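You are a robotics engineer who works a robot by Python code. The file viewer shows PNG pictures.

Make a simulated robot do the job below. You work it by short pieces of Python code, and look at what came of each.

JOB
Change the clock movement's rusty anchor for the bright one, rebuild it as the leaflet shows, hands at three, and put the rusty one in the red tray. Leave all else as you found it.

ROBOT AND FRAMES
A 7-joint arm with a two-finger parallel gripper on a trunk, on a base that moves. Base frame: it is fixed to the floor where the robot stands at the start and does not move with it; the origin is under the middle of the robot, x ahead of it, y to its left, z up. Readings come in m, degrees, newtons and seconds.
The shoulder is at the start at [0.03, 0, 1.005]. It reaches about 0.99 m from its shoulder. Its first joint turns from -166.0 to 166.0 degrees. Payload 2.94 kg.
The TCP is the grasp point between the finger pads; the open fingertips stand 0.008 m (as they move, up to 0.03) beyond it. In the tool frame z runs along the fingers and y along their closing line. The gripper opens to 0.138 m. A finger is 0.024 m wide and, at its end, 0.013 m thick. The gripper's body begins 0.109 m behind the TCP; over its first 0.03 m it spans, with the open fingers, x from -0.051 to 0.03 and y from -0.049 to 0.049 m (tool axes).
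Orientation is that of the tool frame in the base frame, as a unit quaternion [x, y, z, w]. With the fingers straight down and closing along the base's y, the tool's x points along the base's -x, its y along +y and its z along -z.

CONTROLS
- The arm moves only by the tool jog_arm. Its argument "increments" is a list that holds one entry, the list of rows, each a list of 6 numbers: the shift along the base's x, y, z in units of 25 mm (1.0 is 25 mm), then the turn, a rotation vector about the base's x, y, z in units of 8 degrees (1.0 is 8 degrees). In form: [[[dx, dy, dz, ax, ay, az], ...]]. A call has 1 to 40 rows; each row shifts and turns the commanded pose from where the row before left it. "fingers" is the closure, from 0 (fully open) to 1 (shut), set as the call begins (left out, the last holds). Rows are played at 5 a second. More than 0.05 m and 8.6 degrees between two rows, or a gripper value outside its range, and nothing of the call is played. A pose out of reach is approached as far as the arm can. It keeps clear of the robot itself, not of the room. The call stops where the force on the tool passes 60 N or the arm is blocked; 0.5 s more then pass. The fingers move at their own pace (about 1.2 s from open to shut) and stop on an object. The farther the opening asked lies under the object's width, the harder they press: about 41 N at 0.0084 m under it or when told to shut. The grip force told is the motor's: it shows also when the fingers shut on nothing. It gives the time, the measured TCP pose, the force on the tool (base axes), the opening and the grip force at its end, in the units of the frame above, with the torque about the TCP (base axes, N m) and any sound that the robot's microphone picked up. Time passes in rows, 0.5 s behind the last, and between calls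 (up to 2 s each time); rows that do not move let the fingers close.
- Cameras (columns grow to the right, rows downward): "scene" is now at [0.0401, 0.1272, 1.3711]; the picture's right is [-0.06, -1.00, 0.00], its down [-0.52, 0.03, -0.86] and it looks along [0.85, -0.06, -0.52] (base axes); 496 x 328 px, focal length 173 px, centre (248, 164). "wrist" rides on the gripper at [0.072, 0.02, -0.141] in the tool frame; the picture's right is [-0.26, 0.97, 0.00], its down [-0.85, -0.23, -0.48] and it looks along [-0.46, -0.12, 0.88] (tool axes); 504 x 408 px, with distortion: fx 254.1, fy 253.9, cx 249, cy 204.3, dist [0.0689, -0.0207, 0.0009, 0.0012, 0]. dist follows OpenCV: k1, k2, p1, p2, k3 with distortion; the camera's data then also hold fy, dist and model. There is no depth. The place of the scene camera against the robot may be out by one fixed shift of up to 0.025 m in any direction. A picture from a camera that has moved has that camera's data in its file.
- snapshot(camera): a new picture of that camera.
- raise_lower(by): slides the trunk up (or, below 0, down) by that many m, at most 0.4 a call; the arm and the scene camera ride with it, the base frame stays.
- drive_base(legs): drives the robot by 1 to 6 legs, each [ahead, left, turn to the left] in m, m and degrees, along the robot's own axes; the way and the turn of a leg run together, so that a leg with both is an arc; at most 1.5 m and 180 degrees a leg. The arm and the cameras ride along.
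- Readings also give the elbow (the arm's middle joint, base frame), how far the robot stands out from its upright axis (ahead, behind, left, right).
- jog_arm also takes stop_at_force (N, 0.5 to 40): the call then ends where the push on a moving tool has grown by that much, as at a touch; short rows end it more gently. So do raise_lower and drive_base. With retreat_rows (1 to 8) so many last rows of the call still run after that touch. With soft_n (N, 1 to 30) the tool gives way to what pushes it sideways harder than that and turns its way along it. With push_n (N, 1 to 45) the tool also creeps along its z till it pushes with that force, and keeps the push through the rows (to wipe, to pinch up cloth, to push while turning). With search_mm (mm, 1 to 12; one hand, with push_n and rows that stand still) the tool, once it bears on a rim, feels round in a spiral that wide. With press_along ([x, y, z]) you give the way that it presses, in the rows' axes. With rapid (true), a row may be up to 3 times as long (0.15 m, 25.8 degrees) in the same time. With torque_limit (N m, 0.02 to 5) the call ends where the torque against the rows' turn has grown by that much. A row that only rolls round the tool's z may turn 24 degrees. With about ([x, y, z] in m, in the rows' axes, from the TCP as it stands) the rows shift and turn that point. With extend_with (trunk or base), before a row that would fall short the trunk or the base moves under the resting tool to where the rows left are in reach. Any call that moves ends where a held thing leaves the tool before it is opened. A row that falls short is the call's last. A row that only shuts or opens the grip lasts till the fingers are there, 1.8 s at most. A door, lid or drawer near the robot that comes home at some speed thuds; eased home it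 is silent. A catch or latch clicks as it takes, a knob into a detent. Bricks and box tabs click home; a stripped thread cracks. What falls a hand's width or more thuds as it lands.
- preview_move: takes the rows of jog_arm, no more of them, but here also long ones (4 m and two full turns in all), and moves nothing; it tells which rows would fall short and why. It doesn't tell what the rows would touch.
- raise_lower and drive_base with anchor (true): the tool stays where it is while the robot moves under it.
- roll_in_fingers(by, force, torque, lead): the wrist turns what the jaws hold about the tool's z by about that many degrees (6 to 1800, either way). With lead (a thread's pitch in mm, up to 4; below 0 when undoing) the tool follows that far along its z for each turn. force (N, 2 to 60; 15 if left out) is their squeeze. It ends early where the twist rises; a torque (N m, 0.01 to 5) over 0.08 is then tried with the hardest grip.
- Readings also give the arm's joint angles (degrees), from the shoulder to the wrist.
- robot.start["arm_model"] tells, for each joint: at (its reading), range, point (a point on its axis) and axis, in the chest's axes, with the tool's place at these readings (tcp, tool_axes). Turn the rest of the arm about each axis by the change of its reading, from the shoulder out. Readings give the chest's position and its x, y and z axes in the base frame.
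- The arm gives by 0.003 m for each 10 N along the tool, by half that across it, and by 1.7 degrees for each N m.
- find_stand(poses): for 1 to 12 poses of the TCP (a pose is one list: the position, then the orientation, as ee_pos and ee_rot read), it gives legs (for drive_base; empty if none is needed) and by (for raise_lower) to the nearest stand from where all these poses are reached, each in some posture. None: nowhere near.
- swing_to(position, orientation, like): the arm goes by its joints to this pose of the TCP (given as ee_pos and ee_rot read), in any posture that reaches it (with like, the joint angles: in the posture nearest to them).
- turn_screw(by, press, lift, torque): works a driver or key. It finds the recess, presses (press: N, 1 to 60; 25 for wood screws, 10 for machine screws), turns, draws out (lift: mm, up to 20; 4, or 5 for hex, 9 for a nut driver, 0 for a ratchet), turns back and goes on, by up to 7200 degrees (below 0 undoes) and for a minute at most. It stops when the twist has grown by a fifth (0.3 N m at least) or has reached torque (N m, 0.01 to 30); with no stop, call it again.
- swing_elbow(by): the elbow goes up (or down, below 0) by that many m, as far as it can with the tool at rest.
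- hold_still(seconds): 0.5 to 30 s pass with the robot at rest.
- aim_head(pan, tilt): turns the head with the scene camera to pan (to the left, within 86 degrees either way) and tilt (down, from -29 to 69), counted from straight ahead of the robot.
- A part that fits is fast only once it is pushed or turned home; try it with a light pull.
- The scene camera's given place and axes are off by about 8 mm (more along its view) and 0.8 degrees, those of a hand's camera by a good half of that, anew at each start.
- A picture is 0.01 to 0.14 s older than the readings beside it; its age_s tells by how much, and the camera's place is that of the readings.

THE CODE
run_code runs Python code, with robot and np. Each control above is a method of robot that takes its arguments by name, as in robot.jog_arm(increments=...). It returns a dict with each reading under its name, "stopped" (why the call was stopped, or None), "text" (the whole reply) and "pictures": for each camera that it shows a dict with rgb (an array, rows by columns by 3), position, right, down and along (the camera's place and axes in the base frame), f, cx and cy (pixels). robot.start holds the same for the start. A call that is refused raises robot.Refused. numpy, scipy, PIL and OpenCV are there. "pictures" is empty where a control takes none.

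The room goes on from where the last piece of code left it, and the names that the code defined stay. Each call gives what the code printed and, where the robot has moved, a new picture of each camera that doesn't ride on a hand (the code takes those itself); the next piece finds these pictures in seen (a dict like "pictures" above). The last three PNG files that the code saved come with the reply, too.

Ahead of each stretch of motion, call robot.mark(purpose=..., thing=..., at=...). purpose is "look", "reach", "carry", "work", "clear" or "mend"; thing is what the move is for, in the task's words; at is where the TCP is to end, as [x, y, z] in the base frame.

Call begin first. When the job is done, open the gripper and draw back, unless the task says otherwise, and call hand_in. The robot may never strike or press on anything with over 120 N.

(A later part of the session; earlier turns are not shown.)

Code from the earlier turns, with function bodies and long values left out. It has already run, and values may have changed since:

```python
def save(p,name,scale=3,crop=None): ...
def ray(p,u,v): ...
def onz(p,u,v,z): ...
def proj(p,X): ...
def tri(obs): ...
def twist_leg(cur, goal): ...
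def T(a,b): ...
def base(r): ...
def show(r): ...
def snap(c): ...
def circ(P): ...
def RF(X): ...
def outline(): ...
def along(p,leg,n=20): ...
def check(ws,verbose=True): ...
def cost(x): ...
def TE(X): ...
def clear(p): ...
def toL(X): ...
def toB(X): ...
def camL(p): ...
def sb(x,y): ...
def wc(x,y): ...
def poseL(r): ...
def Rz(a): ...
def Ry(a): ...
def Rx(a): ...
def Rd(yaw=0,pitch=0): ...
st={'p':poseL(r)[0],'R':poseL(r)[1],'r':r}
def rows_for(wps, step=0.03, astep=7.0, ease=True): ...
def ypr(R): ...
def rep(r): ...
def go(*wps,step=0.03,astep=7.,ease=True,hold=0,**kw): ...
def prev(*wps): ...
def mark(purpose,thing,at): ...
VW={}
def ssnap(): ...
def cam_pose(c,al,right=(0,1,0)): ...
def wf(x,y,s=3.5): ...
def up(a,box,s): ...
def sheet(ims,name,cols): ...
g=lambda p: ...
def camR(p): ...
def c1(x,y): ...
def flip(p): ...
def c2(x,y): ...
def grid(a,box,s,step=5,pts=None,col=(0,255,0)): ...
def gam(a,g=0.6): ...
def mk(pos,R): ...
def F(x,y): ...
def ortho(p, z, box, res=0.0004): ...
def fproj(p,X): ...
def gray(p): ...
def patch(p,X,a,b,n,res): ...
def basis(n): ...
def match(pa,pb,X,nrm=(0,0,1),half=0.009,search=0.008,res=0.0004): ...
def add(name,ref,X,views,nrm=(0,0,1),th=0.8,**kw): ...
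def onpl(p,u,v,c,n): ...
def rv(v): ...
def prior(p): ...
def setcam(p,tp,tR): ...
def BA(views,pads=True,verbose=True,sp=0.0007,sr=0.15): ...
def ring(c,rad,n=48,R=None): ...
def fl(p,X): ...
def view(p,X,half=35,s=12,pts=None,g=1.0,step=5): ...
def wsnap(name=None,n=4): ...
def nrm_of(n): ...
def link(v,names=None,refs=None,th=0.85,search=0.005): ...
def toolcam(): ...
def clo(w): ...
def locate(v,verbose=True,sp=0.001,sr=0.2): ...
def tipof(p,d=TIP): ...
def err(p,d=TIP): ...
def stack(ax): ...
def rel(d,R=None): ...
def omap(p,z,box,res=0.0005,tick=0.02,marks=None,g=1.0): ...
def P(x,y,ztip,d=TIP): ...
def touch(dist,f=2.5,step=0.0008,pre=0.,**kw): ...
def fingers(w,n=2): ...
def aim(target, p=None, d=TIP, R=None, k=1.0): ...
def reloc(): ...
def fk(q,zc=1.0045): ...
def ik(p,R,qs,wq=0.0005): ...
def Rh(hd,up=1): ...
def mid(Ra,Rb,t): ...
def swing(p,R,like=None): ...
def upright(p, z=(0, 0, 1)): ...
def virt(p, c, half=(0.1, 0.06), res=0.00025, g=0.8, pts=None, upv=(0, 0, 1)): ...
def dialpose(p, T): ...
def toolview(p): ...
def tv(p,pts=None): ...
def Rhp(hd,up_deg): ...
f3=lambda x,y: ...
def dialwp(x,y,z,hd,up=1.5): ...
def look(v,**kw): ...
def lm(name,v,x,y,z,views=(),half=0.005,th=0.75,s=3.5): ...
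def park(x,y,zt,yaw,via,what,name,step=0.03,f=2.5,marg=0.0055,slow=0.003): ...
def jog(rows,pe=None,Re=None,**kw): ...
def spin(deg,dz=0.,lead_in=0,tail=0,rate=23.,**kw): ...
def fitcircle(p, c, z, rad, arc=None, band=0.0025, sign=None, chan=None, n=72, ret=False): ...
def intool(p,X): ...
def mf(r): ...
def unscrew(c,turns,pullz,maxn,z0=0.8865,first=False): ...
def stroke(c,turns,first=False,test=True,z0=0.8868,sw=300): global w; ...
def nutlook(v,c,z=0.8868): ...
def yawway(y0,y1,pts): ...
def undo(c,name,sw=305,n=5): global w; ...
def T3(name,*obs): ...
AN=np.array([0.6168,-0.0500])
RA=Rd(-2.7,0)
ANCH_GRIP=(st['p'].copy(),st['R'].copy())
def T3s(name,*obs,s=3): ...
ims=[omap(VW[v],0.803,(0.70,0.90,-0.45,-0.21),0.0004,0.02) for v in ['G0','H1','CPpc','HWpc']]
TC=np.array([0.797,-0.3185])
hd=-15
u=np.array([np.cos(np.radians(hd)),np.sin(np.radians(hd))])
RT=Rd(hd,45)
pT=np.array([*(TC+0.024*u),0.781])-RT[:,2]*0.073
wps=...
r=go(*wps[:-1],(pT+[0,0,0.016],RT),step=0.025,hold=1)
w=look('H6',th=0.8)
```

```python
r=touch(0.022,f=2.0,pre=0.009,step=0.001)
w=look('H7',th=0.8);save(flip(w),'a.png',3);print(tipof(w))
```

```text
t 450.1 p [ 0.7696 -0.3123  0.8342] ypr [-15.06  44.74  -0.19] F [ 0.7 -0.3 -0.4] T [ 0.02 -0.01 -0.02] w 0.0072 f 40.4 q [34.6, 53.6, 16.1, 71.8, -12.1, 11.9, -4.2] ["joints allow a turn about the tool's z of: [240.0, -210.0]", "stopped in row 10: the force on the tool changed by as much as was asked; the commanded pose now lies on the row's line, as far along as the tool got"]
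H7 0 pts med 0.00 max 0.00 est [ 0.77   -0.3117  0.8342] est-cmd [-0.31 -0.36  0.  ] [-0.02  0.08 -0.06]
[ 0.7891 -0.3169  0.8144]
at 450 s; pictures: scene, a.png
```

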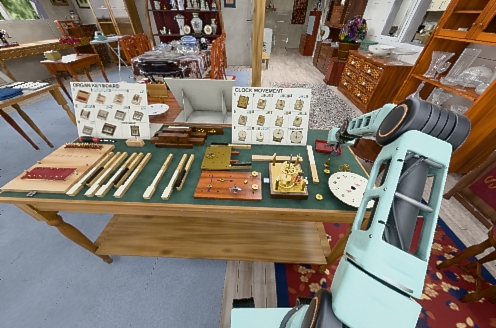

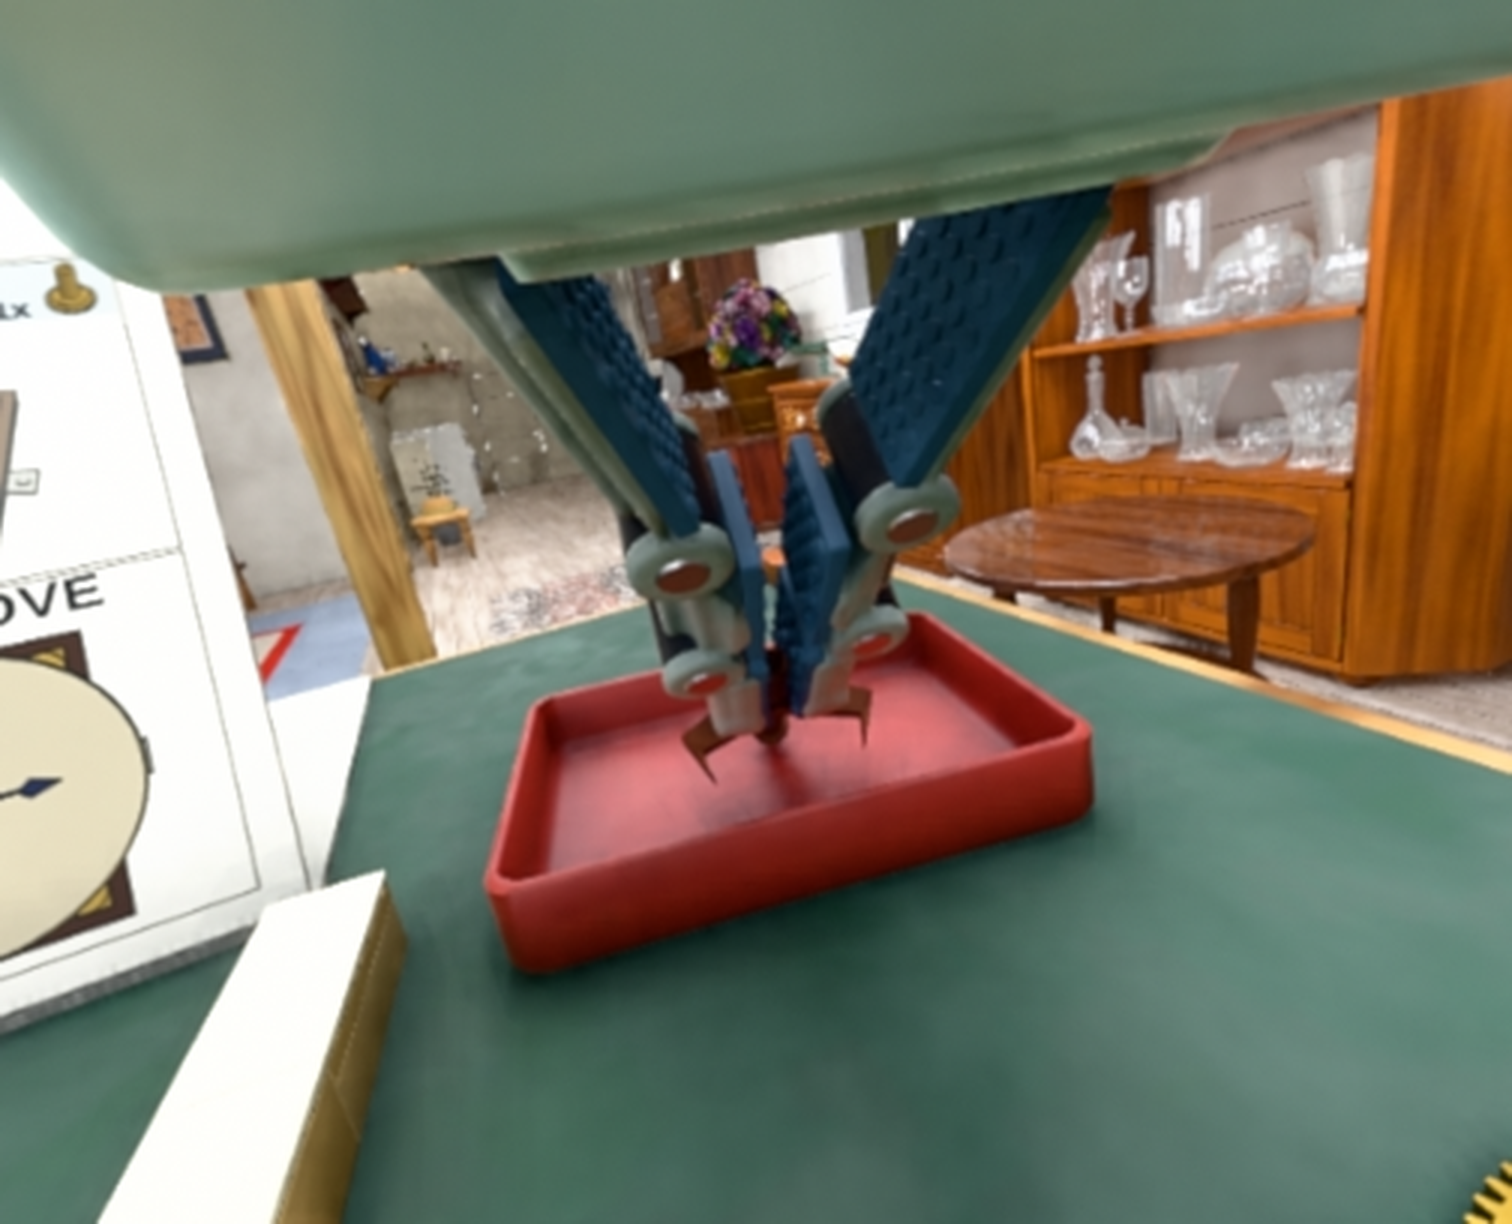

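```python
mark('clear','rusty anchor',st['p']+[-0.035,0.01,0.05])
r=fingers(0.026,2)
r=go(rel(-RT[:,2]*0.02+[0,0,0.003]),rel(-RT[:,2]*0.045+[0,0.003,0.025]),step=0.015,ease=False)
w=look('H8',th=0.8);save(flip(w),'a.png',3)
BR=np.array([0.4776,0.1748])
wps=[([0.68,-0.23,0.955],Rd(-11,30)),([0.60,-0.10,0.995],Rd(-6,12)),([0.54,0.02,0.99],Rd(-3,2)),([0.487,0.15,0.935],Rd(-1.6,0)),(P(*BR,0.875)+[0.0005,0.001,0],Rd(-1.6,0)),(P(*BR,0.853)+[0.0005,0.001,0],Rd(-1.6,0))]
prev(*wps)
```

```text
t 450.9 p [ 0.7696 -0.3123  0.8342] ypr [-15.06  44.74  -0.19] F [-0.5 -1.2  0.6] T [-0.03  0.04  0.01] w 0.026 f 0.0 q [34.6, 53.6, 16.1, 71.9, -12.1, 11.9, -4.2] ['mean force: [0.19, 0.23, -0.01]', "joints allow a turn about the tool's z of: [240.0, -210.0]"]
t 452.3 p [ 0.7385 -0.3013  0.8913] ypr [-15.05  44.85  -0.21] F [-0.1 -0.2 -0.3] T [-0.02 -0.04 -0.04] w 0.026 f 0.1 q [36.7, 43.9, 17.4, 80.3, -11.0, 13.1, -4.0] ["joints allow a turn about the tool's z of: [230.0, -210.0]"]
H8 3 pts med 0.12 max 0.21 est [ 0.7389 -0.302   0.8911] est-cmd [-0.67 -1.88  0.04] [-0.37 -0.05 -0.11]
every row is in reach
at 452 s; pictures: scene, a.png
```

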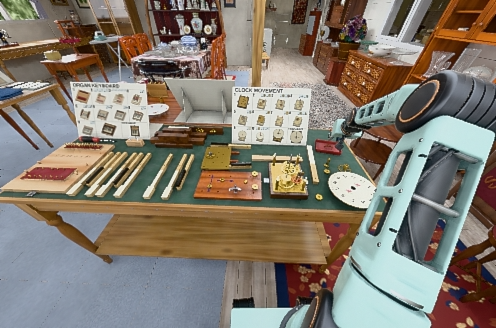

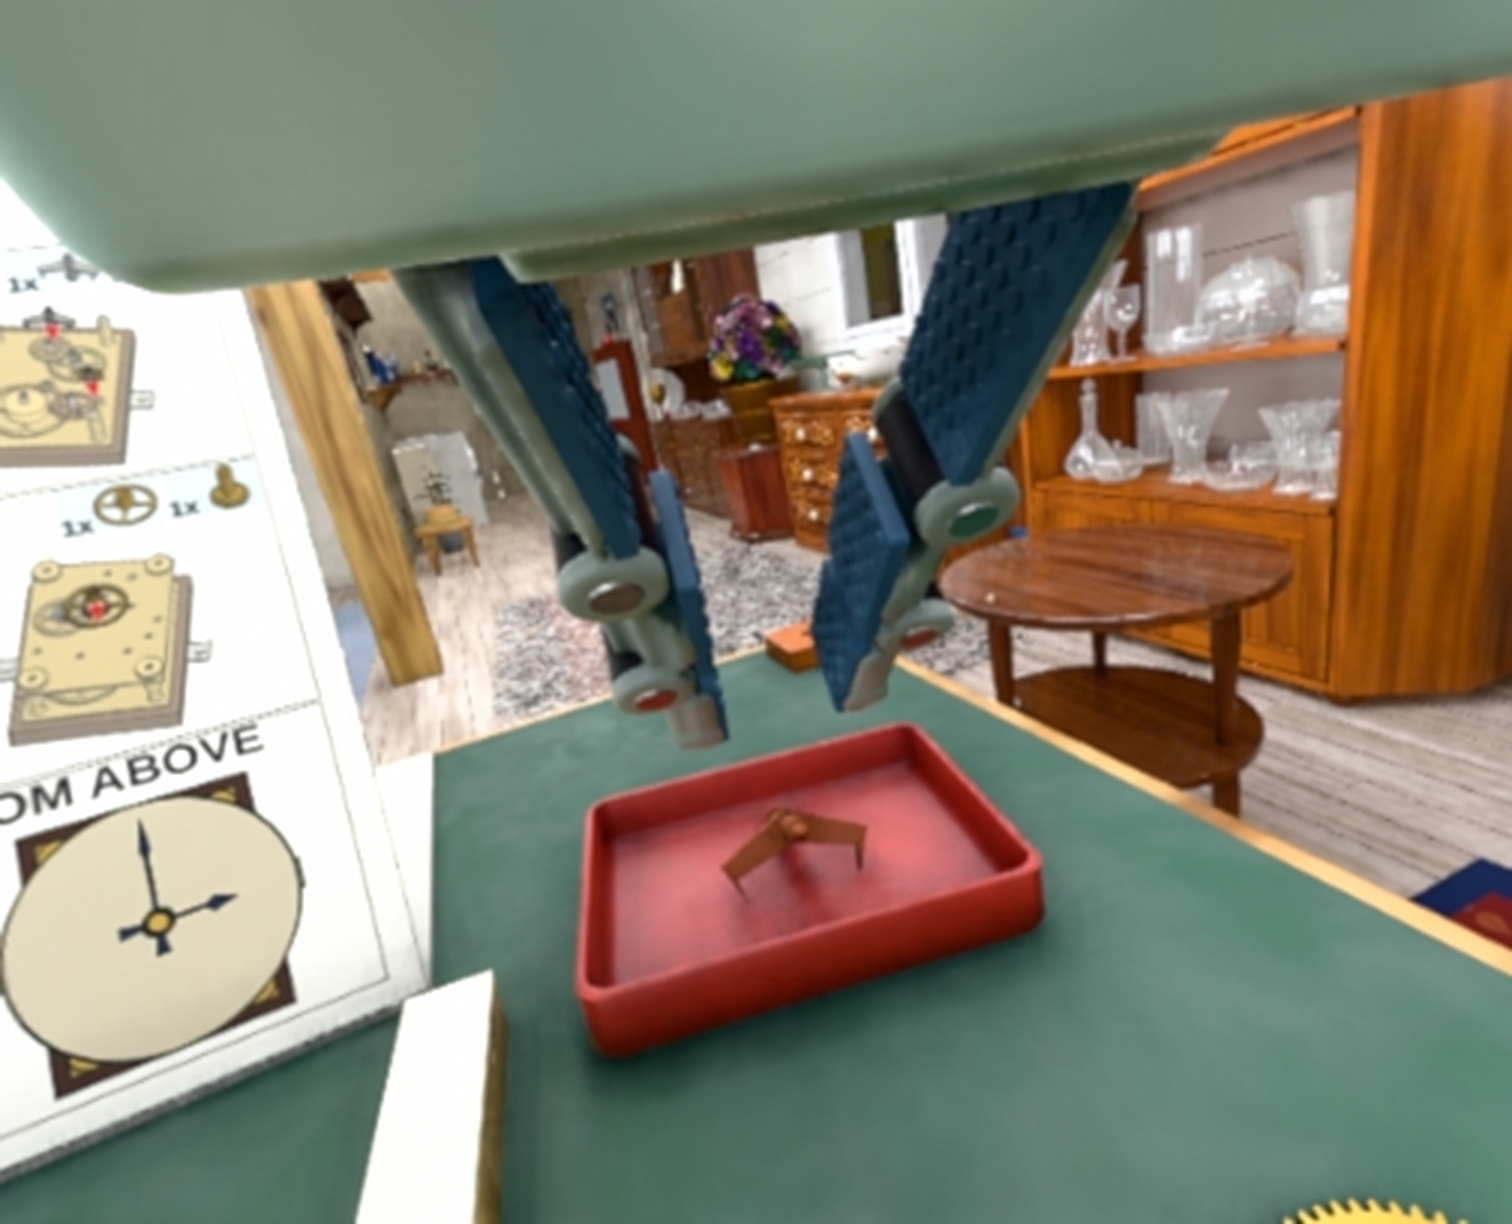

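```python
mark('reach','bright anchor',P(*BR,0.827))
r=go(*wps,step=0.036,hold=1)
w=look('I0',th=0.8);save(flip(w),'a.png',3);print(tipof(w))
sheet([omap(VW[v],0.821,(0.45,0.495,0.145,0.205),0.00008,0.005) for v in ['I0','B2','HRpa','B4']],'b.png',2)
```

```text
t 456.6 p [0.477  0.1754 0.8805] ypr [-1.39  0.   -0.47] F [-0.1  0.5 -0.3] T [-0.03  0.01  0.02] w 0.026 f 0.1 q [0.0, 25.4, 27.3, 101.1, -14.1, 57.0, 34.4] ["joints allow a turn about the tool's z of: [150.0, -240.0]"]
I0 5 pts med 0.12 max 0.24 est [0.4778 0.1753 0.8809] est-cmd [-0.26 -0.45 -0.14] [-0.43 -0.14  0.06]
[0.4779 0.1751 0.8529]
at 457 s; pictures: scene, a.png, b.png
```

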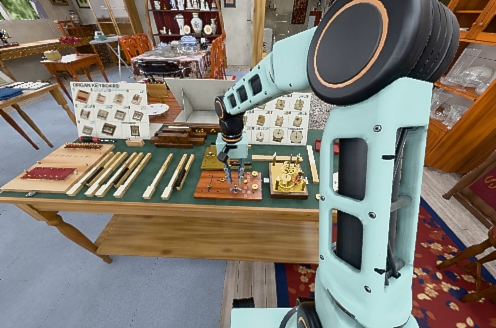

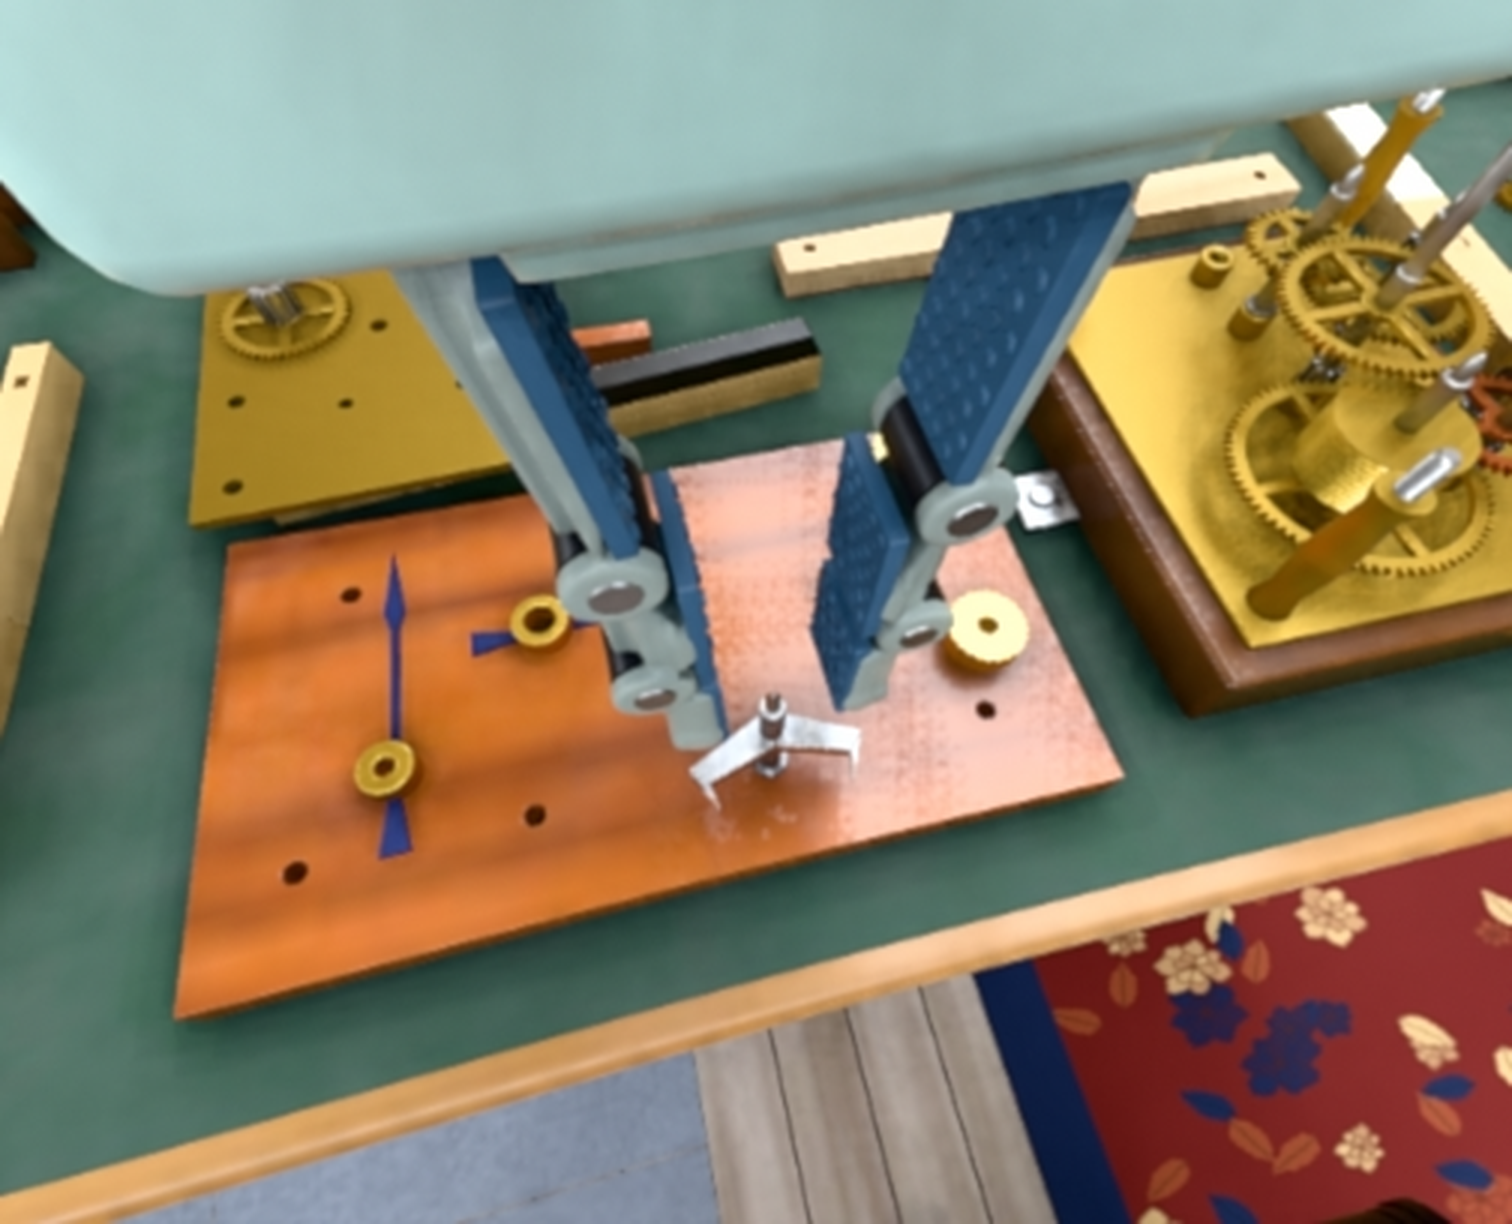

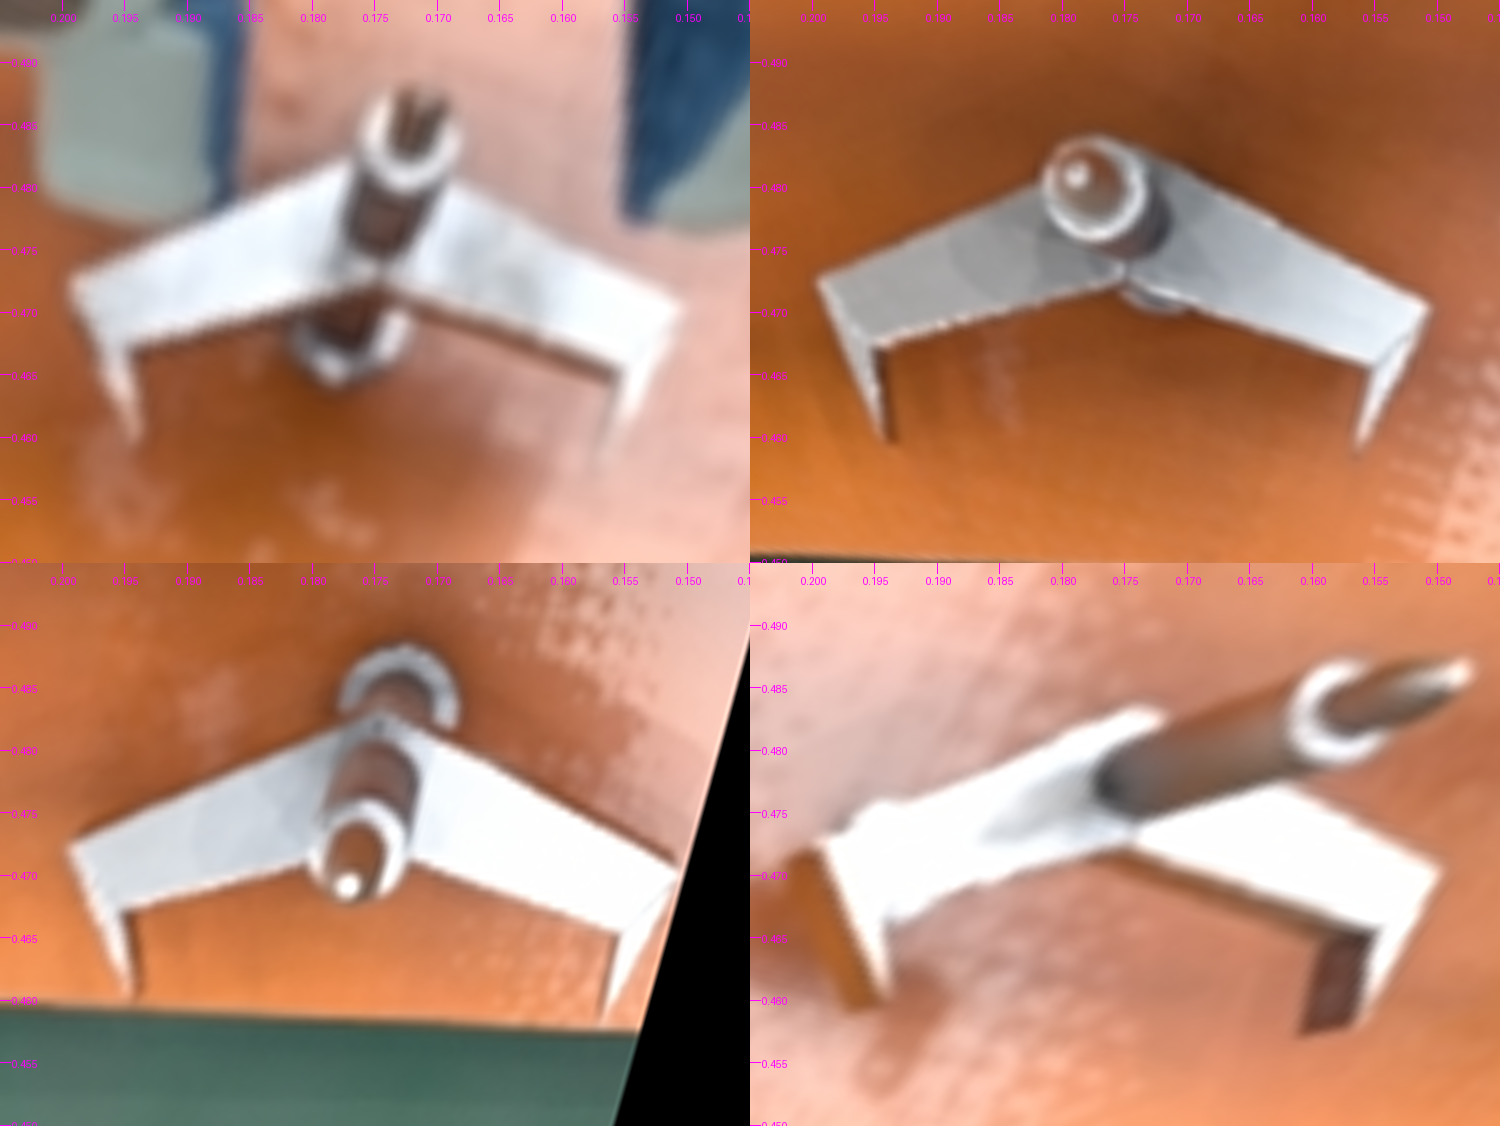

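```python
BR=np.array([0.4777,0.1748])
r=go((aim([*BR,0.8265],R=RA),RA),step=0.006,hold=1,stop_at_force=3,fingers=clo(0.016))
w=look('I1',th=0.8);print(tipof(w),intool(w,[*BR,0.832])*1000)
assert not r['stopped'] and abs(intool(w,[*BR,0.83])[1])<0.001
r=fingers(0.002,3);print(mf(r))
w=look('I2',th=0.8);print(tipof(w))
mark('carry','bright anchor',P(*AN,0.8553))
r=go(rel([0,0,0.003]),rel([0,0,0.02]),step=0.003,ease=False,stop_at_force=4)
w=look('I3',th=0.8);print(tipof(w))
sheet([view(VW[v],tipof(VW[v]),45,7) for v in ['I1','I2','I3','H2','H3','H5']],'a.png',3)
```

```text
t 458.4 p [0.477  0.1732 0.8538] ypr [-2.56  0.06 -0.25] F [-0.4 -0.3 -0.4] T [-0.02  0.    0.03] w 0.0167 f 0.0 q [-0.8, 27.2, 26.2, 103.0, -15.1, 53.4, 36.2] ["joints allow a turn about the tool's z of: [200.0, -240.0]"]
I1 4 pts med 0.12 max 0.28 est [0.4768 0.174  0.8551] est-cmd [-1.1  -1.5   0.46] [-0.33 -0.04  0.2 ]
[0.4768 0.1738 0.8271] [-0.8518  1.0109 23.103 ]
Traceback (most recent call last):
  File "code116", line 4, in <module>
    assert not r['stopped'] and abs(intool(w,[*BR,0.83])[1])<0.001
           ^^^^^^^^^^^^^^^^^^^^^^^^^^^^^^^^^^^^^^^^^^^^^^^^^^^^^^^
AssertionError
at 458 s; pictures: scene
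```

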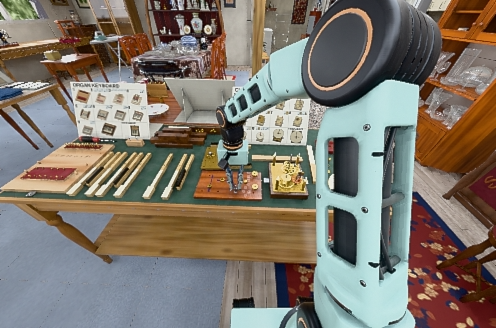

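```python
r=go(rel([0.0008,0.001,-0.0005]),ease=False)
w=look('I1',th=0.8);print(tipof(w),intool(w,[*BR,0.832])*1000)
assert abs(intool(w,[*BR,0.83])[1])<0.0007
r=fingers(0.002,3);print(mf(r))
w=look('I2',th=0.8);print(tipof(w))
mark('carry','bright anchor',P(*AN,0.8553))
r=go(rel([0,0,0.003]),rel([0,0,0.02]),step=0.003,ease=False,stop_at_force=4)
w=look('I3',th=0.8);print(tipof(w))
sheet([view(VW[v],tipof(VW[v]),45,7) for v in ['I1','I2','I3','H2','H3','H5']],'a.png',3)
```

```text
t 459.1 p [0.4791 0.1749 0.8535] ypr [-2.56  0.06 -0.25] F [-0.3 -0.2 -0.8] T [-0.03  0.03  0.  ] w 0.0167 f 0.0 q [-1.0, 27.5, 26.1, 102.6, -15.2, 53.4, 36.2] ["joints allow a turn about the tool's z of: [200.0, -240.0]"]
I1 4 pts med 0.11 max 0.21 est [0.4784 0.1751 0.8542] est-cmd [-0.29 -1.32  0.1 ] [-0.37 -0.07  0.23]
[0.4784 0.175  0.8262] [ 0.721  -0.2253 22.2484]
t 460.2 p [0.479  0.1747 0.8536] ypr [-3.03  0.12 -0.5 ] F [0.4 0.  0.2] T [-0.02 -0.04  0.02] w 0.007 f 40.9 q [-1.1, 27.5, 26.0, 102.6, -15.1, 53.4, 36.7] ['mean force: [-0.39, 0.03, -0.03]', "joints allow a turn about the tool's z of: [200.0, -240.0]"]
[ 0.3273 -0.2142 -0.03  ]
I2 4 pts med 0.08 max 0.20 est [0.4784 0.1749 0.8544] est-cmd [-0.33 -1.59  0.25] [-0.36 -0.07 -0.27]
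[0.4784 0.1747 0.8264]
t 462.0 p [0.4787 0.1755 0.8728] ypr [-3.03  0.12 -0.5 ] F [-0.2 -0.7  0.3] T [ 0.02 -0.    0.01] w 0.007 f 40.4 q [-0.7, 25.7, 26.5, 101.5, -14.0, 56.1, 35.8] ["joints allow a turn about the tool's z of: [150.0, -240.0]"]
I3 4 pts med 0.11 max 0.21 est [0.4781 0.1749 0.8747] est-cmd [-0.61 -1.54  0.52] [-0.3  -0.04 -0.25]
[0.4781 0.1748 0.8467]
at 462 s; pictures: scene, a.png
```

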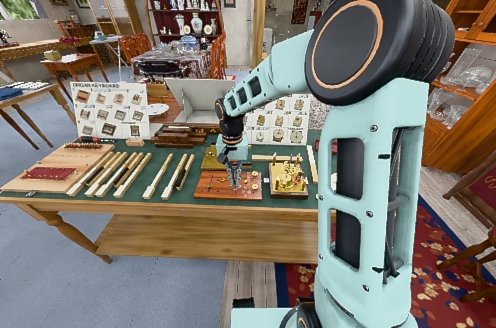

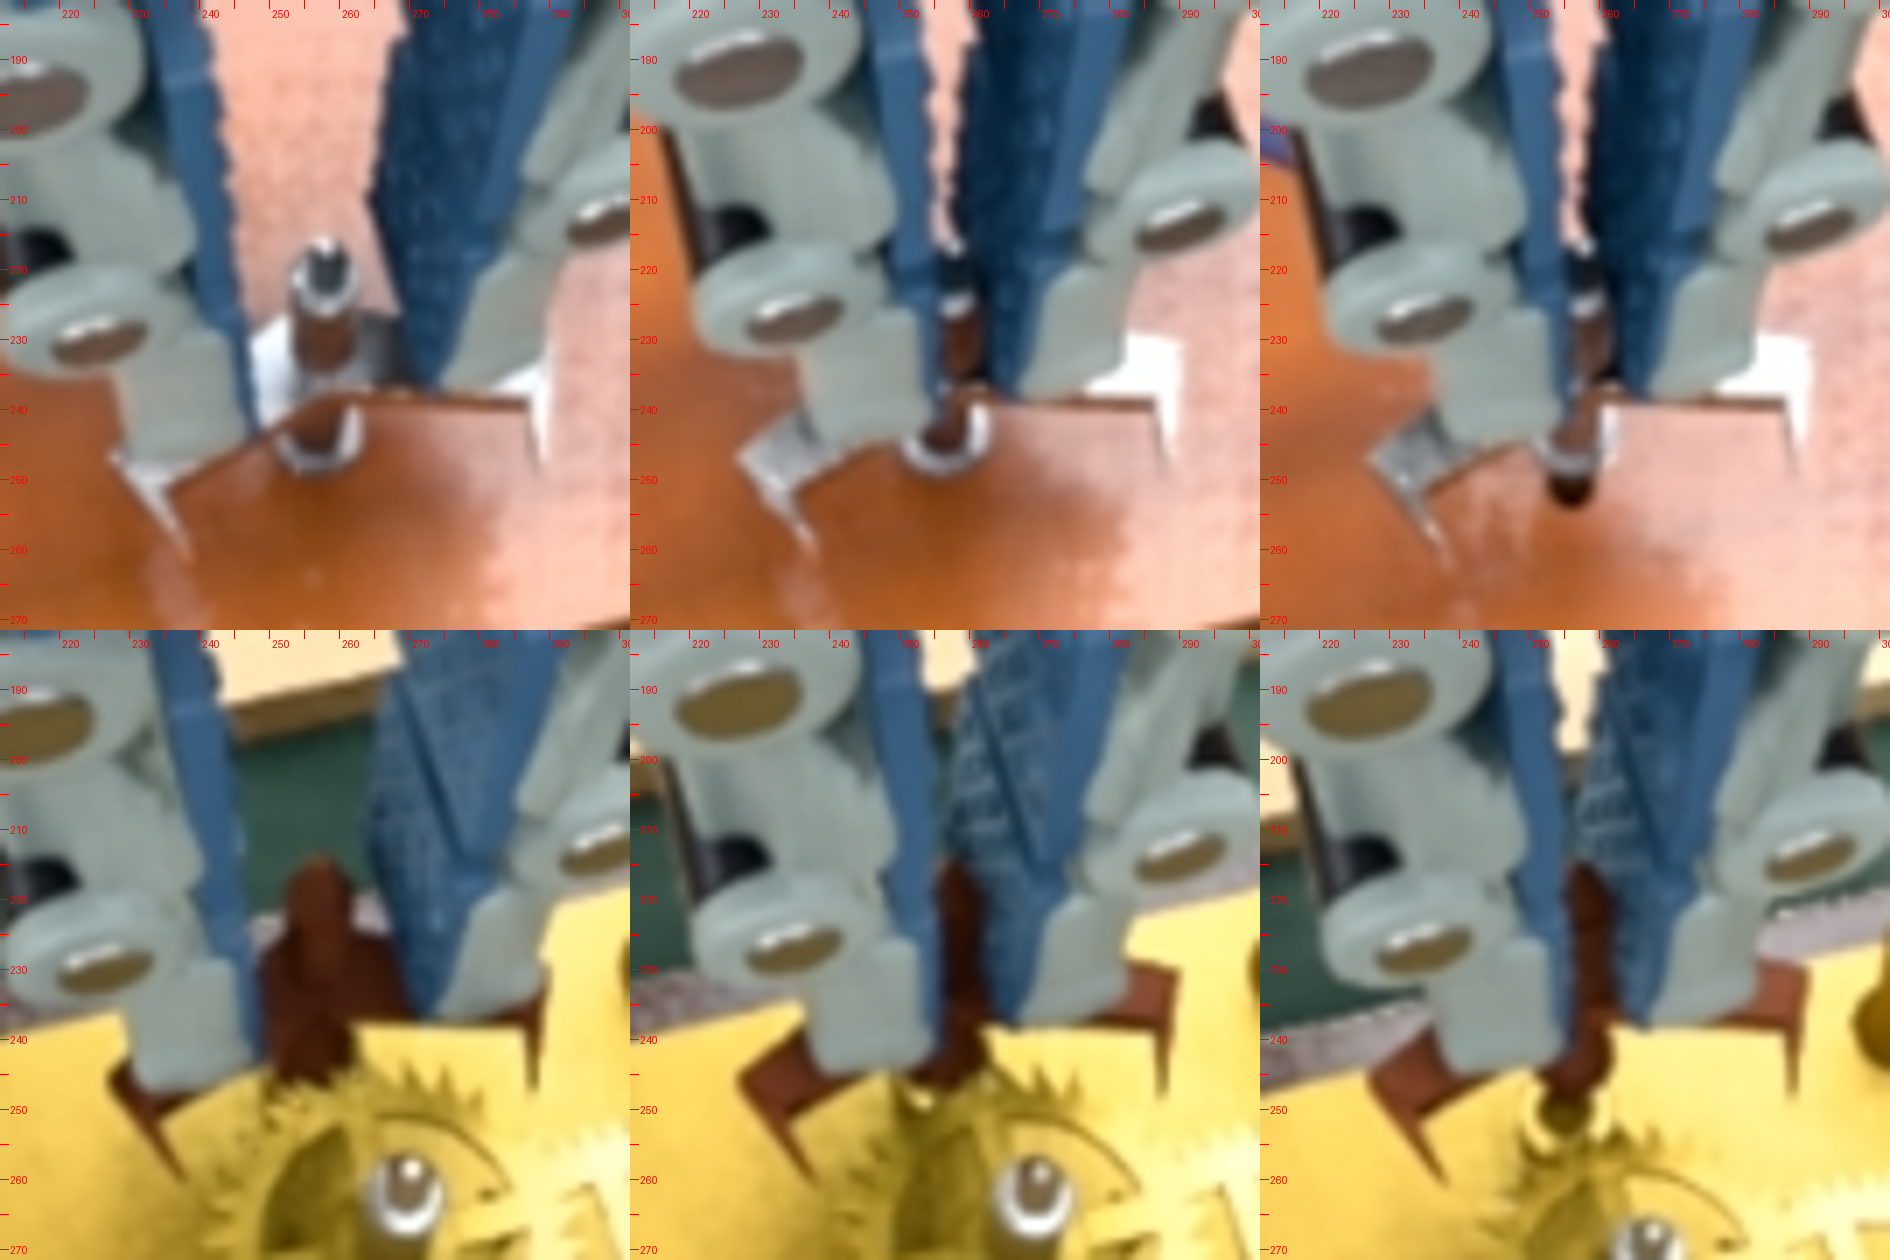

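```python
inb=intool(VW['I2'],[*BR,0.80]);print(inb*1000)
hov=ANCH_GRIP[0]+[0.0006,0,0.019]
r=go(rel([0.003,-0.002,0.04]),([0.53,0.125,0.962],RA),([0.595,0.025,0.978],RA),([0.615,-0.035,0.972],RA),(hov+[0,0,0.05],RA),(hov+[0,0,0.025],RA),step=0.028)
r=go((hov,RA),step=0.008,hold=1,stop_at_force=3)
w=look('I4',th=0.8);print(tipof(w))
print('bush',fitcircle(w,AN,0.823,0.0038,band=0.0012,sign=1,arc=[(80,280)]))
sheet([view(VW[v],tipof(VW[v])+[0,0,-0.02],35,11) for v in ['I4','H5']],'a.png',2)
```

```text
[ 0.7419  0.2353 54.393 ]
t 465.4 p [ 0.6177 -0.0512  0.9275] ypr [-3.03 -0.08 -0.34] F [ 0.2 -0.1 -0.4] T [ 0.02 -0.02  0.03] w 0.007 f 40.5 q [17.7, 39.2, 22.1, 69.1, -14.6, 74.4, 6.8] ["joints allow a turn about the tool's z of: [180.0, -200.0]"]
t 467.0 p [ 0.6192 -0.0508  0.9028] ypr [-2.92 -0.08 -0.33] F [1.  0.3 0.6] T [ 0.01  0.   -0.01] w 0.007 f 41.3 q [17.6, 40.1, 21.6, 71.8, -14.9, 70.9, 7.2] ["joints allow a turn about the tool's z of: [190.0, -200.0]"]
I4 7 pts med 0.36 max 1.81 est [ 0.6179 -0.0502  0.9033] est-cmd [-0.34 -1.52  0.36] [-0.43 -0.04 -0.32]
[ 0.6179 -0.0504  0.8753]
bush (array([ 0.6167, -0.0502]), np.float64(0.003773236025490994), 0.03225059648534552)
at 467 s; pictures: scene, a.png
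```

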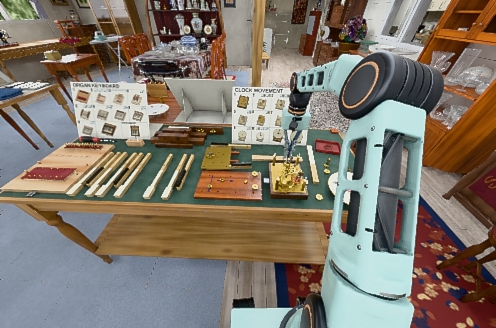

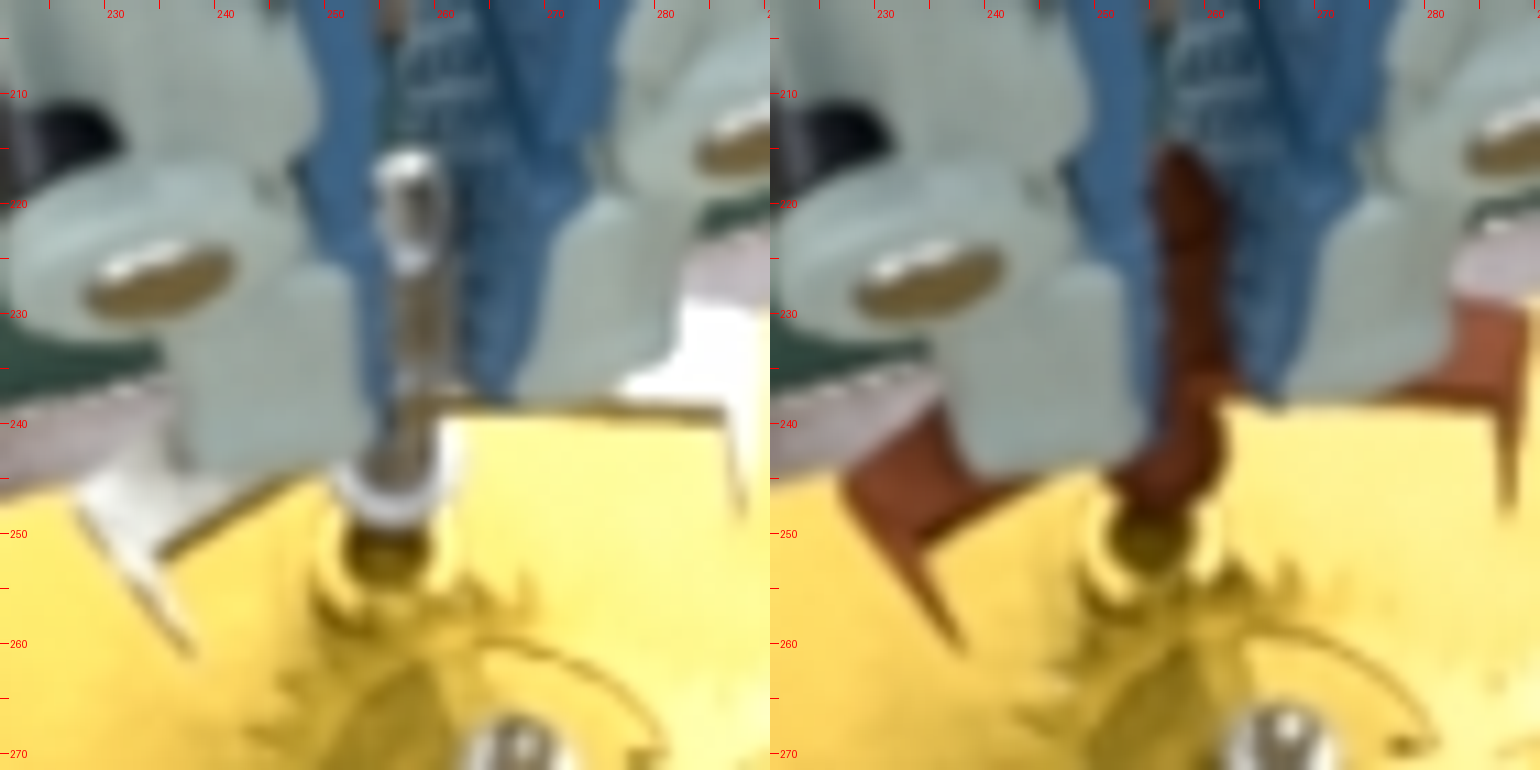

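```python
rows=rows_for([rel([-0.0004,0,-0.003])],0.002,7,False)[0]+[[0,0,-0.0015/0.025,0,0,0]]*10+[[0,0,-0.0007/0.025,0,0,0]]*8
r=jog(rows,st['p']+[-0.0004,0,-0.003-0.015-0.0056],st['R'],stop_at_force=2.5)
w=look('I5',th=0.8);print(tipof(w))
sheet([view(VW[v],tipof(VW[v])+[0,0,-0.02],35,11) for v in ['I5','H3']],'a.png',2)
```

```text
t 470.8 p [ 0.6175 -0.0509  0.884 ] ypr [-3.03 -0.05 -0.22] F [-0.6  0.8  0.6] T [ 0.05 -0.02 -0.01] w 0.007 f 40.3 q [17.6, 41.0, 21.3, 73.5, -15.0, 68.3, 7.4] ["joints allow a turn about the tool's z of: [200.0, -200.0]", "stopped in row 16: the force on the tool changed by as much as was asked; the commanded pose now lies on the row's line, as far along as the tool got"]
I5 7 pts med 0.30 max 2.20 est [ 0.6174 -0.05    0.8844] est-cmd [-0.44 -1.29  0.44] [-0.36 -0.12 -0.34]
[ 0.6174 -0.0502  0.8564]
at 471 s; pictures: scene, a.png
```

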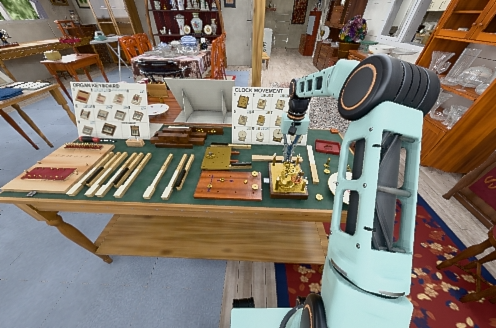

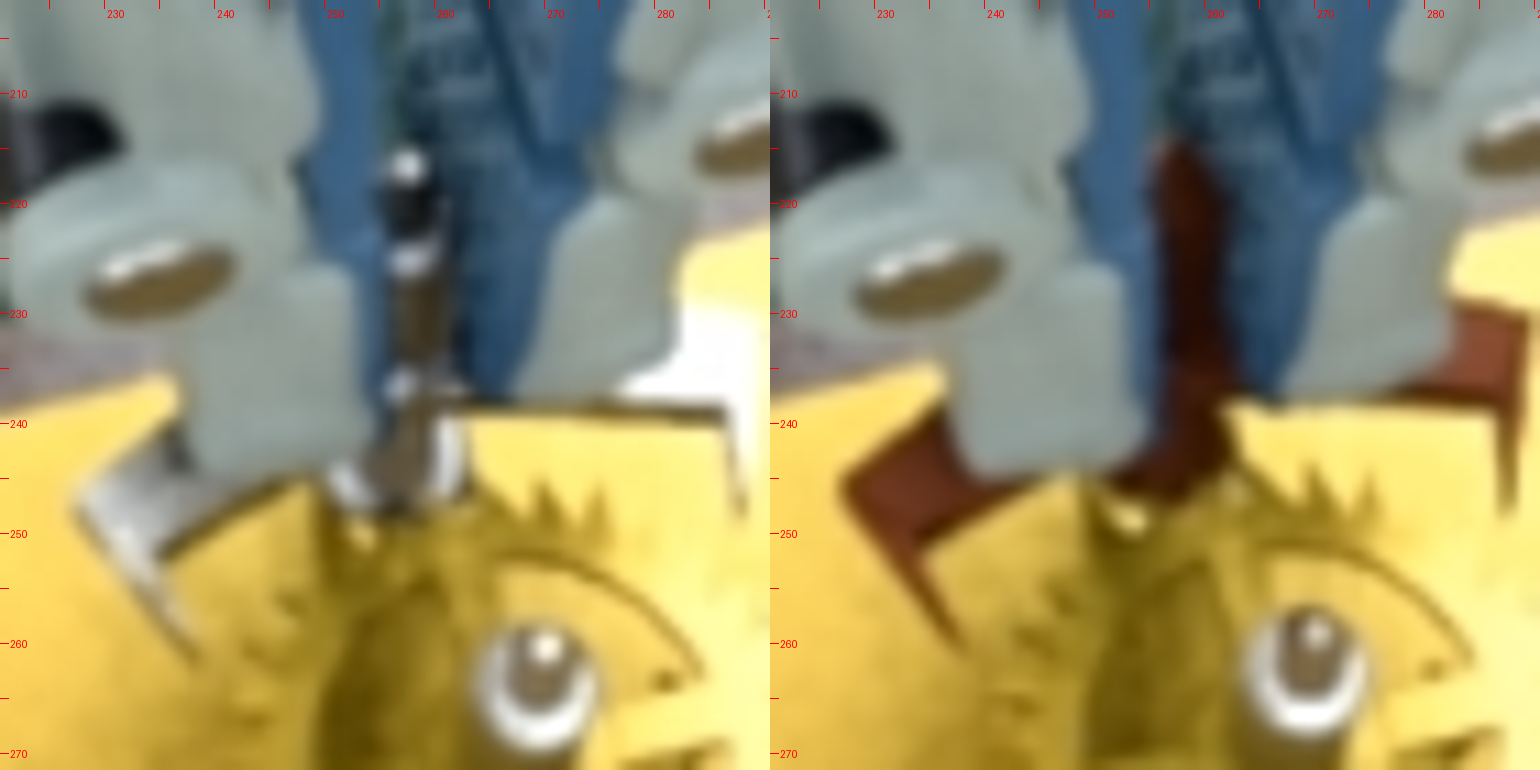

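```python
mark('clear','bright anchor',P(*AN,0.879))
r=fingers(0.026,1)
w=look('I6',th=0.8)
r=go(rel([-0.0005,0,0.0225]),step=0.008,ease=False)
w=look('I7',th=0.8);print(tipof(w),tipof(VW['H1']))
pts=[ring([*AN,0.867],0.0035,24),[[*AN,0.8745]],[[0.6118,-0.0255,0.849],[0.6097,-0.0742,0.849]]]
sheet([view(VW[v],[0.61,-0.05,0.855],40,10,pts=pts) for v in ['I7','H1']],'a.png',2)
save(flip(w),'b.png',3)
```

```text
t 471.4 p [ 0.6182 -0.0508  0.8829] ypr [-3.03 -0.05 -0.22] F [ 0.5 -0.2  0.5] T [-0.01 -0.03  0.  ] w 0.0261 f 0.4 q [17.7, 41.0, 21.3, 73.5, -15.0, 68.3, 7.3] ['mean force: [0.2, -0.16, 0.49]', "joints allow a turn about the tool's z of: [200.0, -200.0]"]
I6 7 pts med 0.39 max 2.28 est [ 0.6174 -0.051   0.8844] est-cmd [-0.47 -2.33  0.37] [-0.39 -0.14 -0.34]
t 472.5 p [ 0.6176 -0.0508  0.907 ] ypr [-2.92 -0.05 -0.22] F [-0.6  1.2 -0.3] T [-0.01  0.    0.  ] w 0.0261 f 0.5 q [17.6, 39.6, 21.4, 71.8, -14.5, 71.2, 6.9] ["joints allow a turn about the tool's z of: [190.0, -200.0]"]
I7 8 pts med 0.26 max 1.59 est [ 0.6166 -0.0502  0.9077] est-cmd [-0.73 -1.5   1.19] [-0.34 -0.11 -0.3 ]
[ 0.6167 -0.0504  0.8797] [ 0.6164 -0.0502  0.8784]
at 472 s; pictures: scene, a.png, b.png
```

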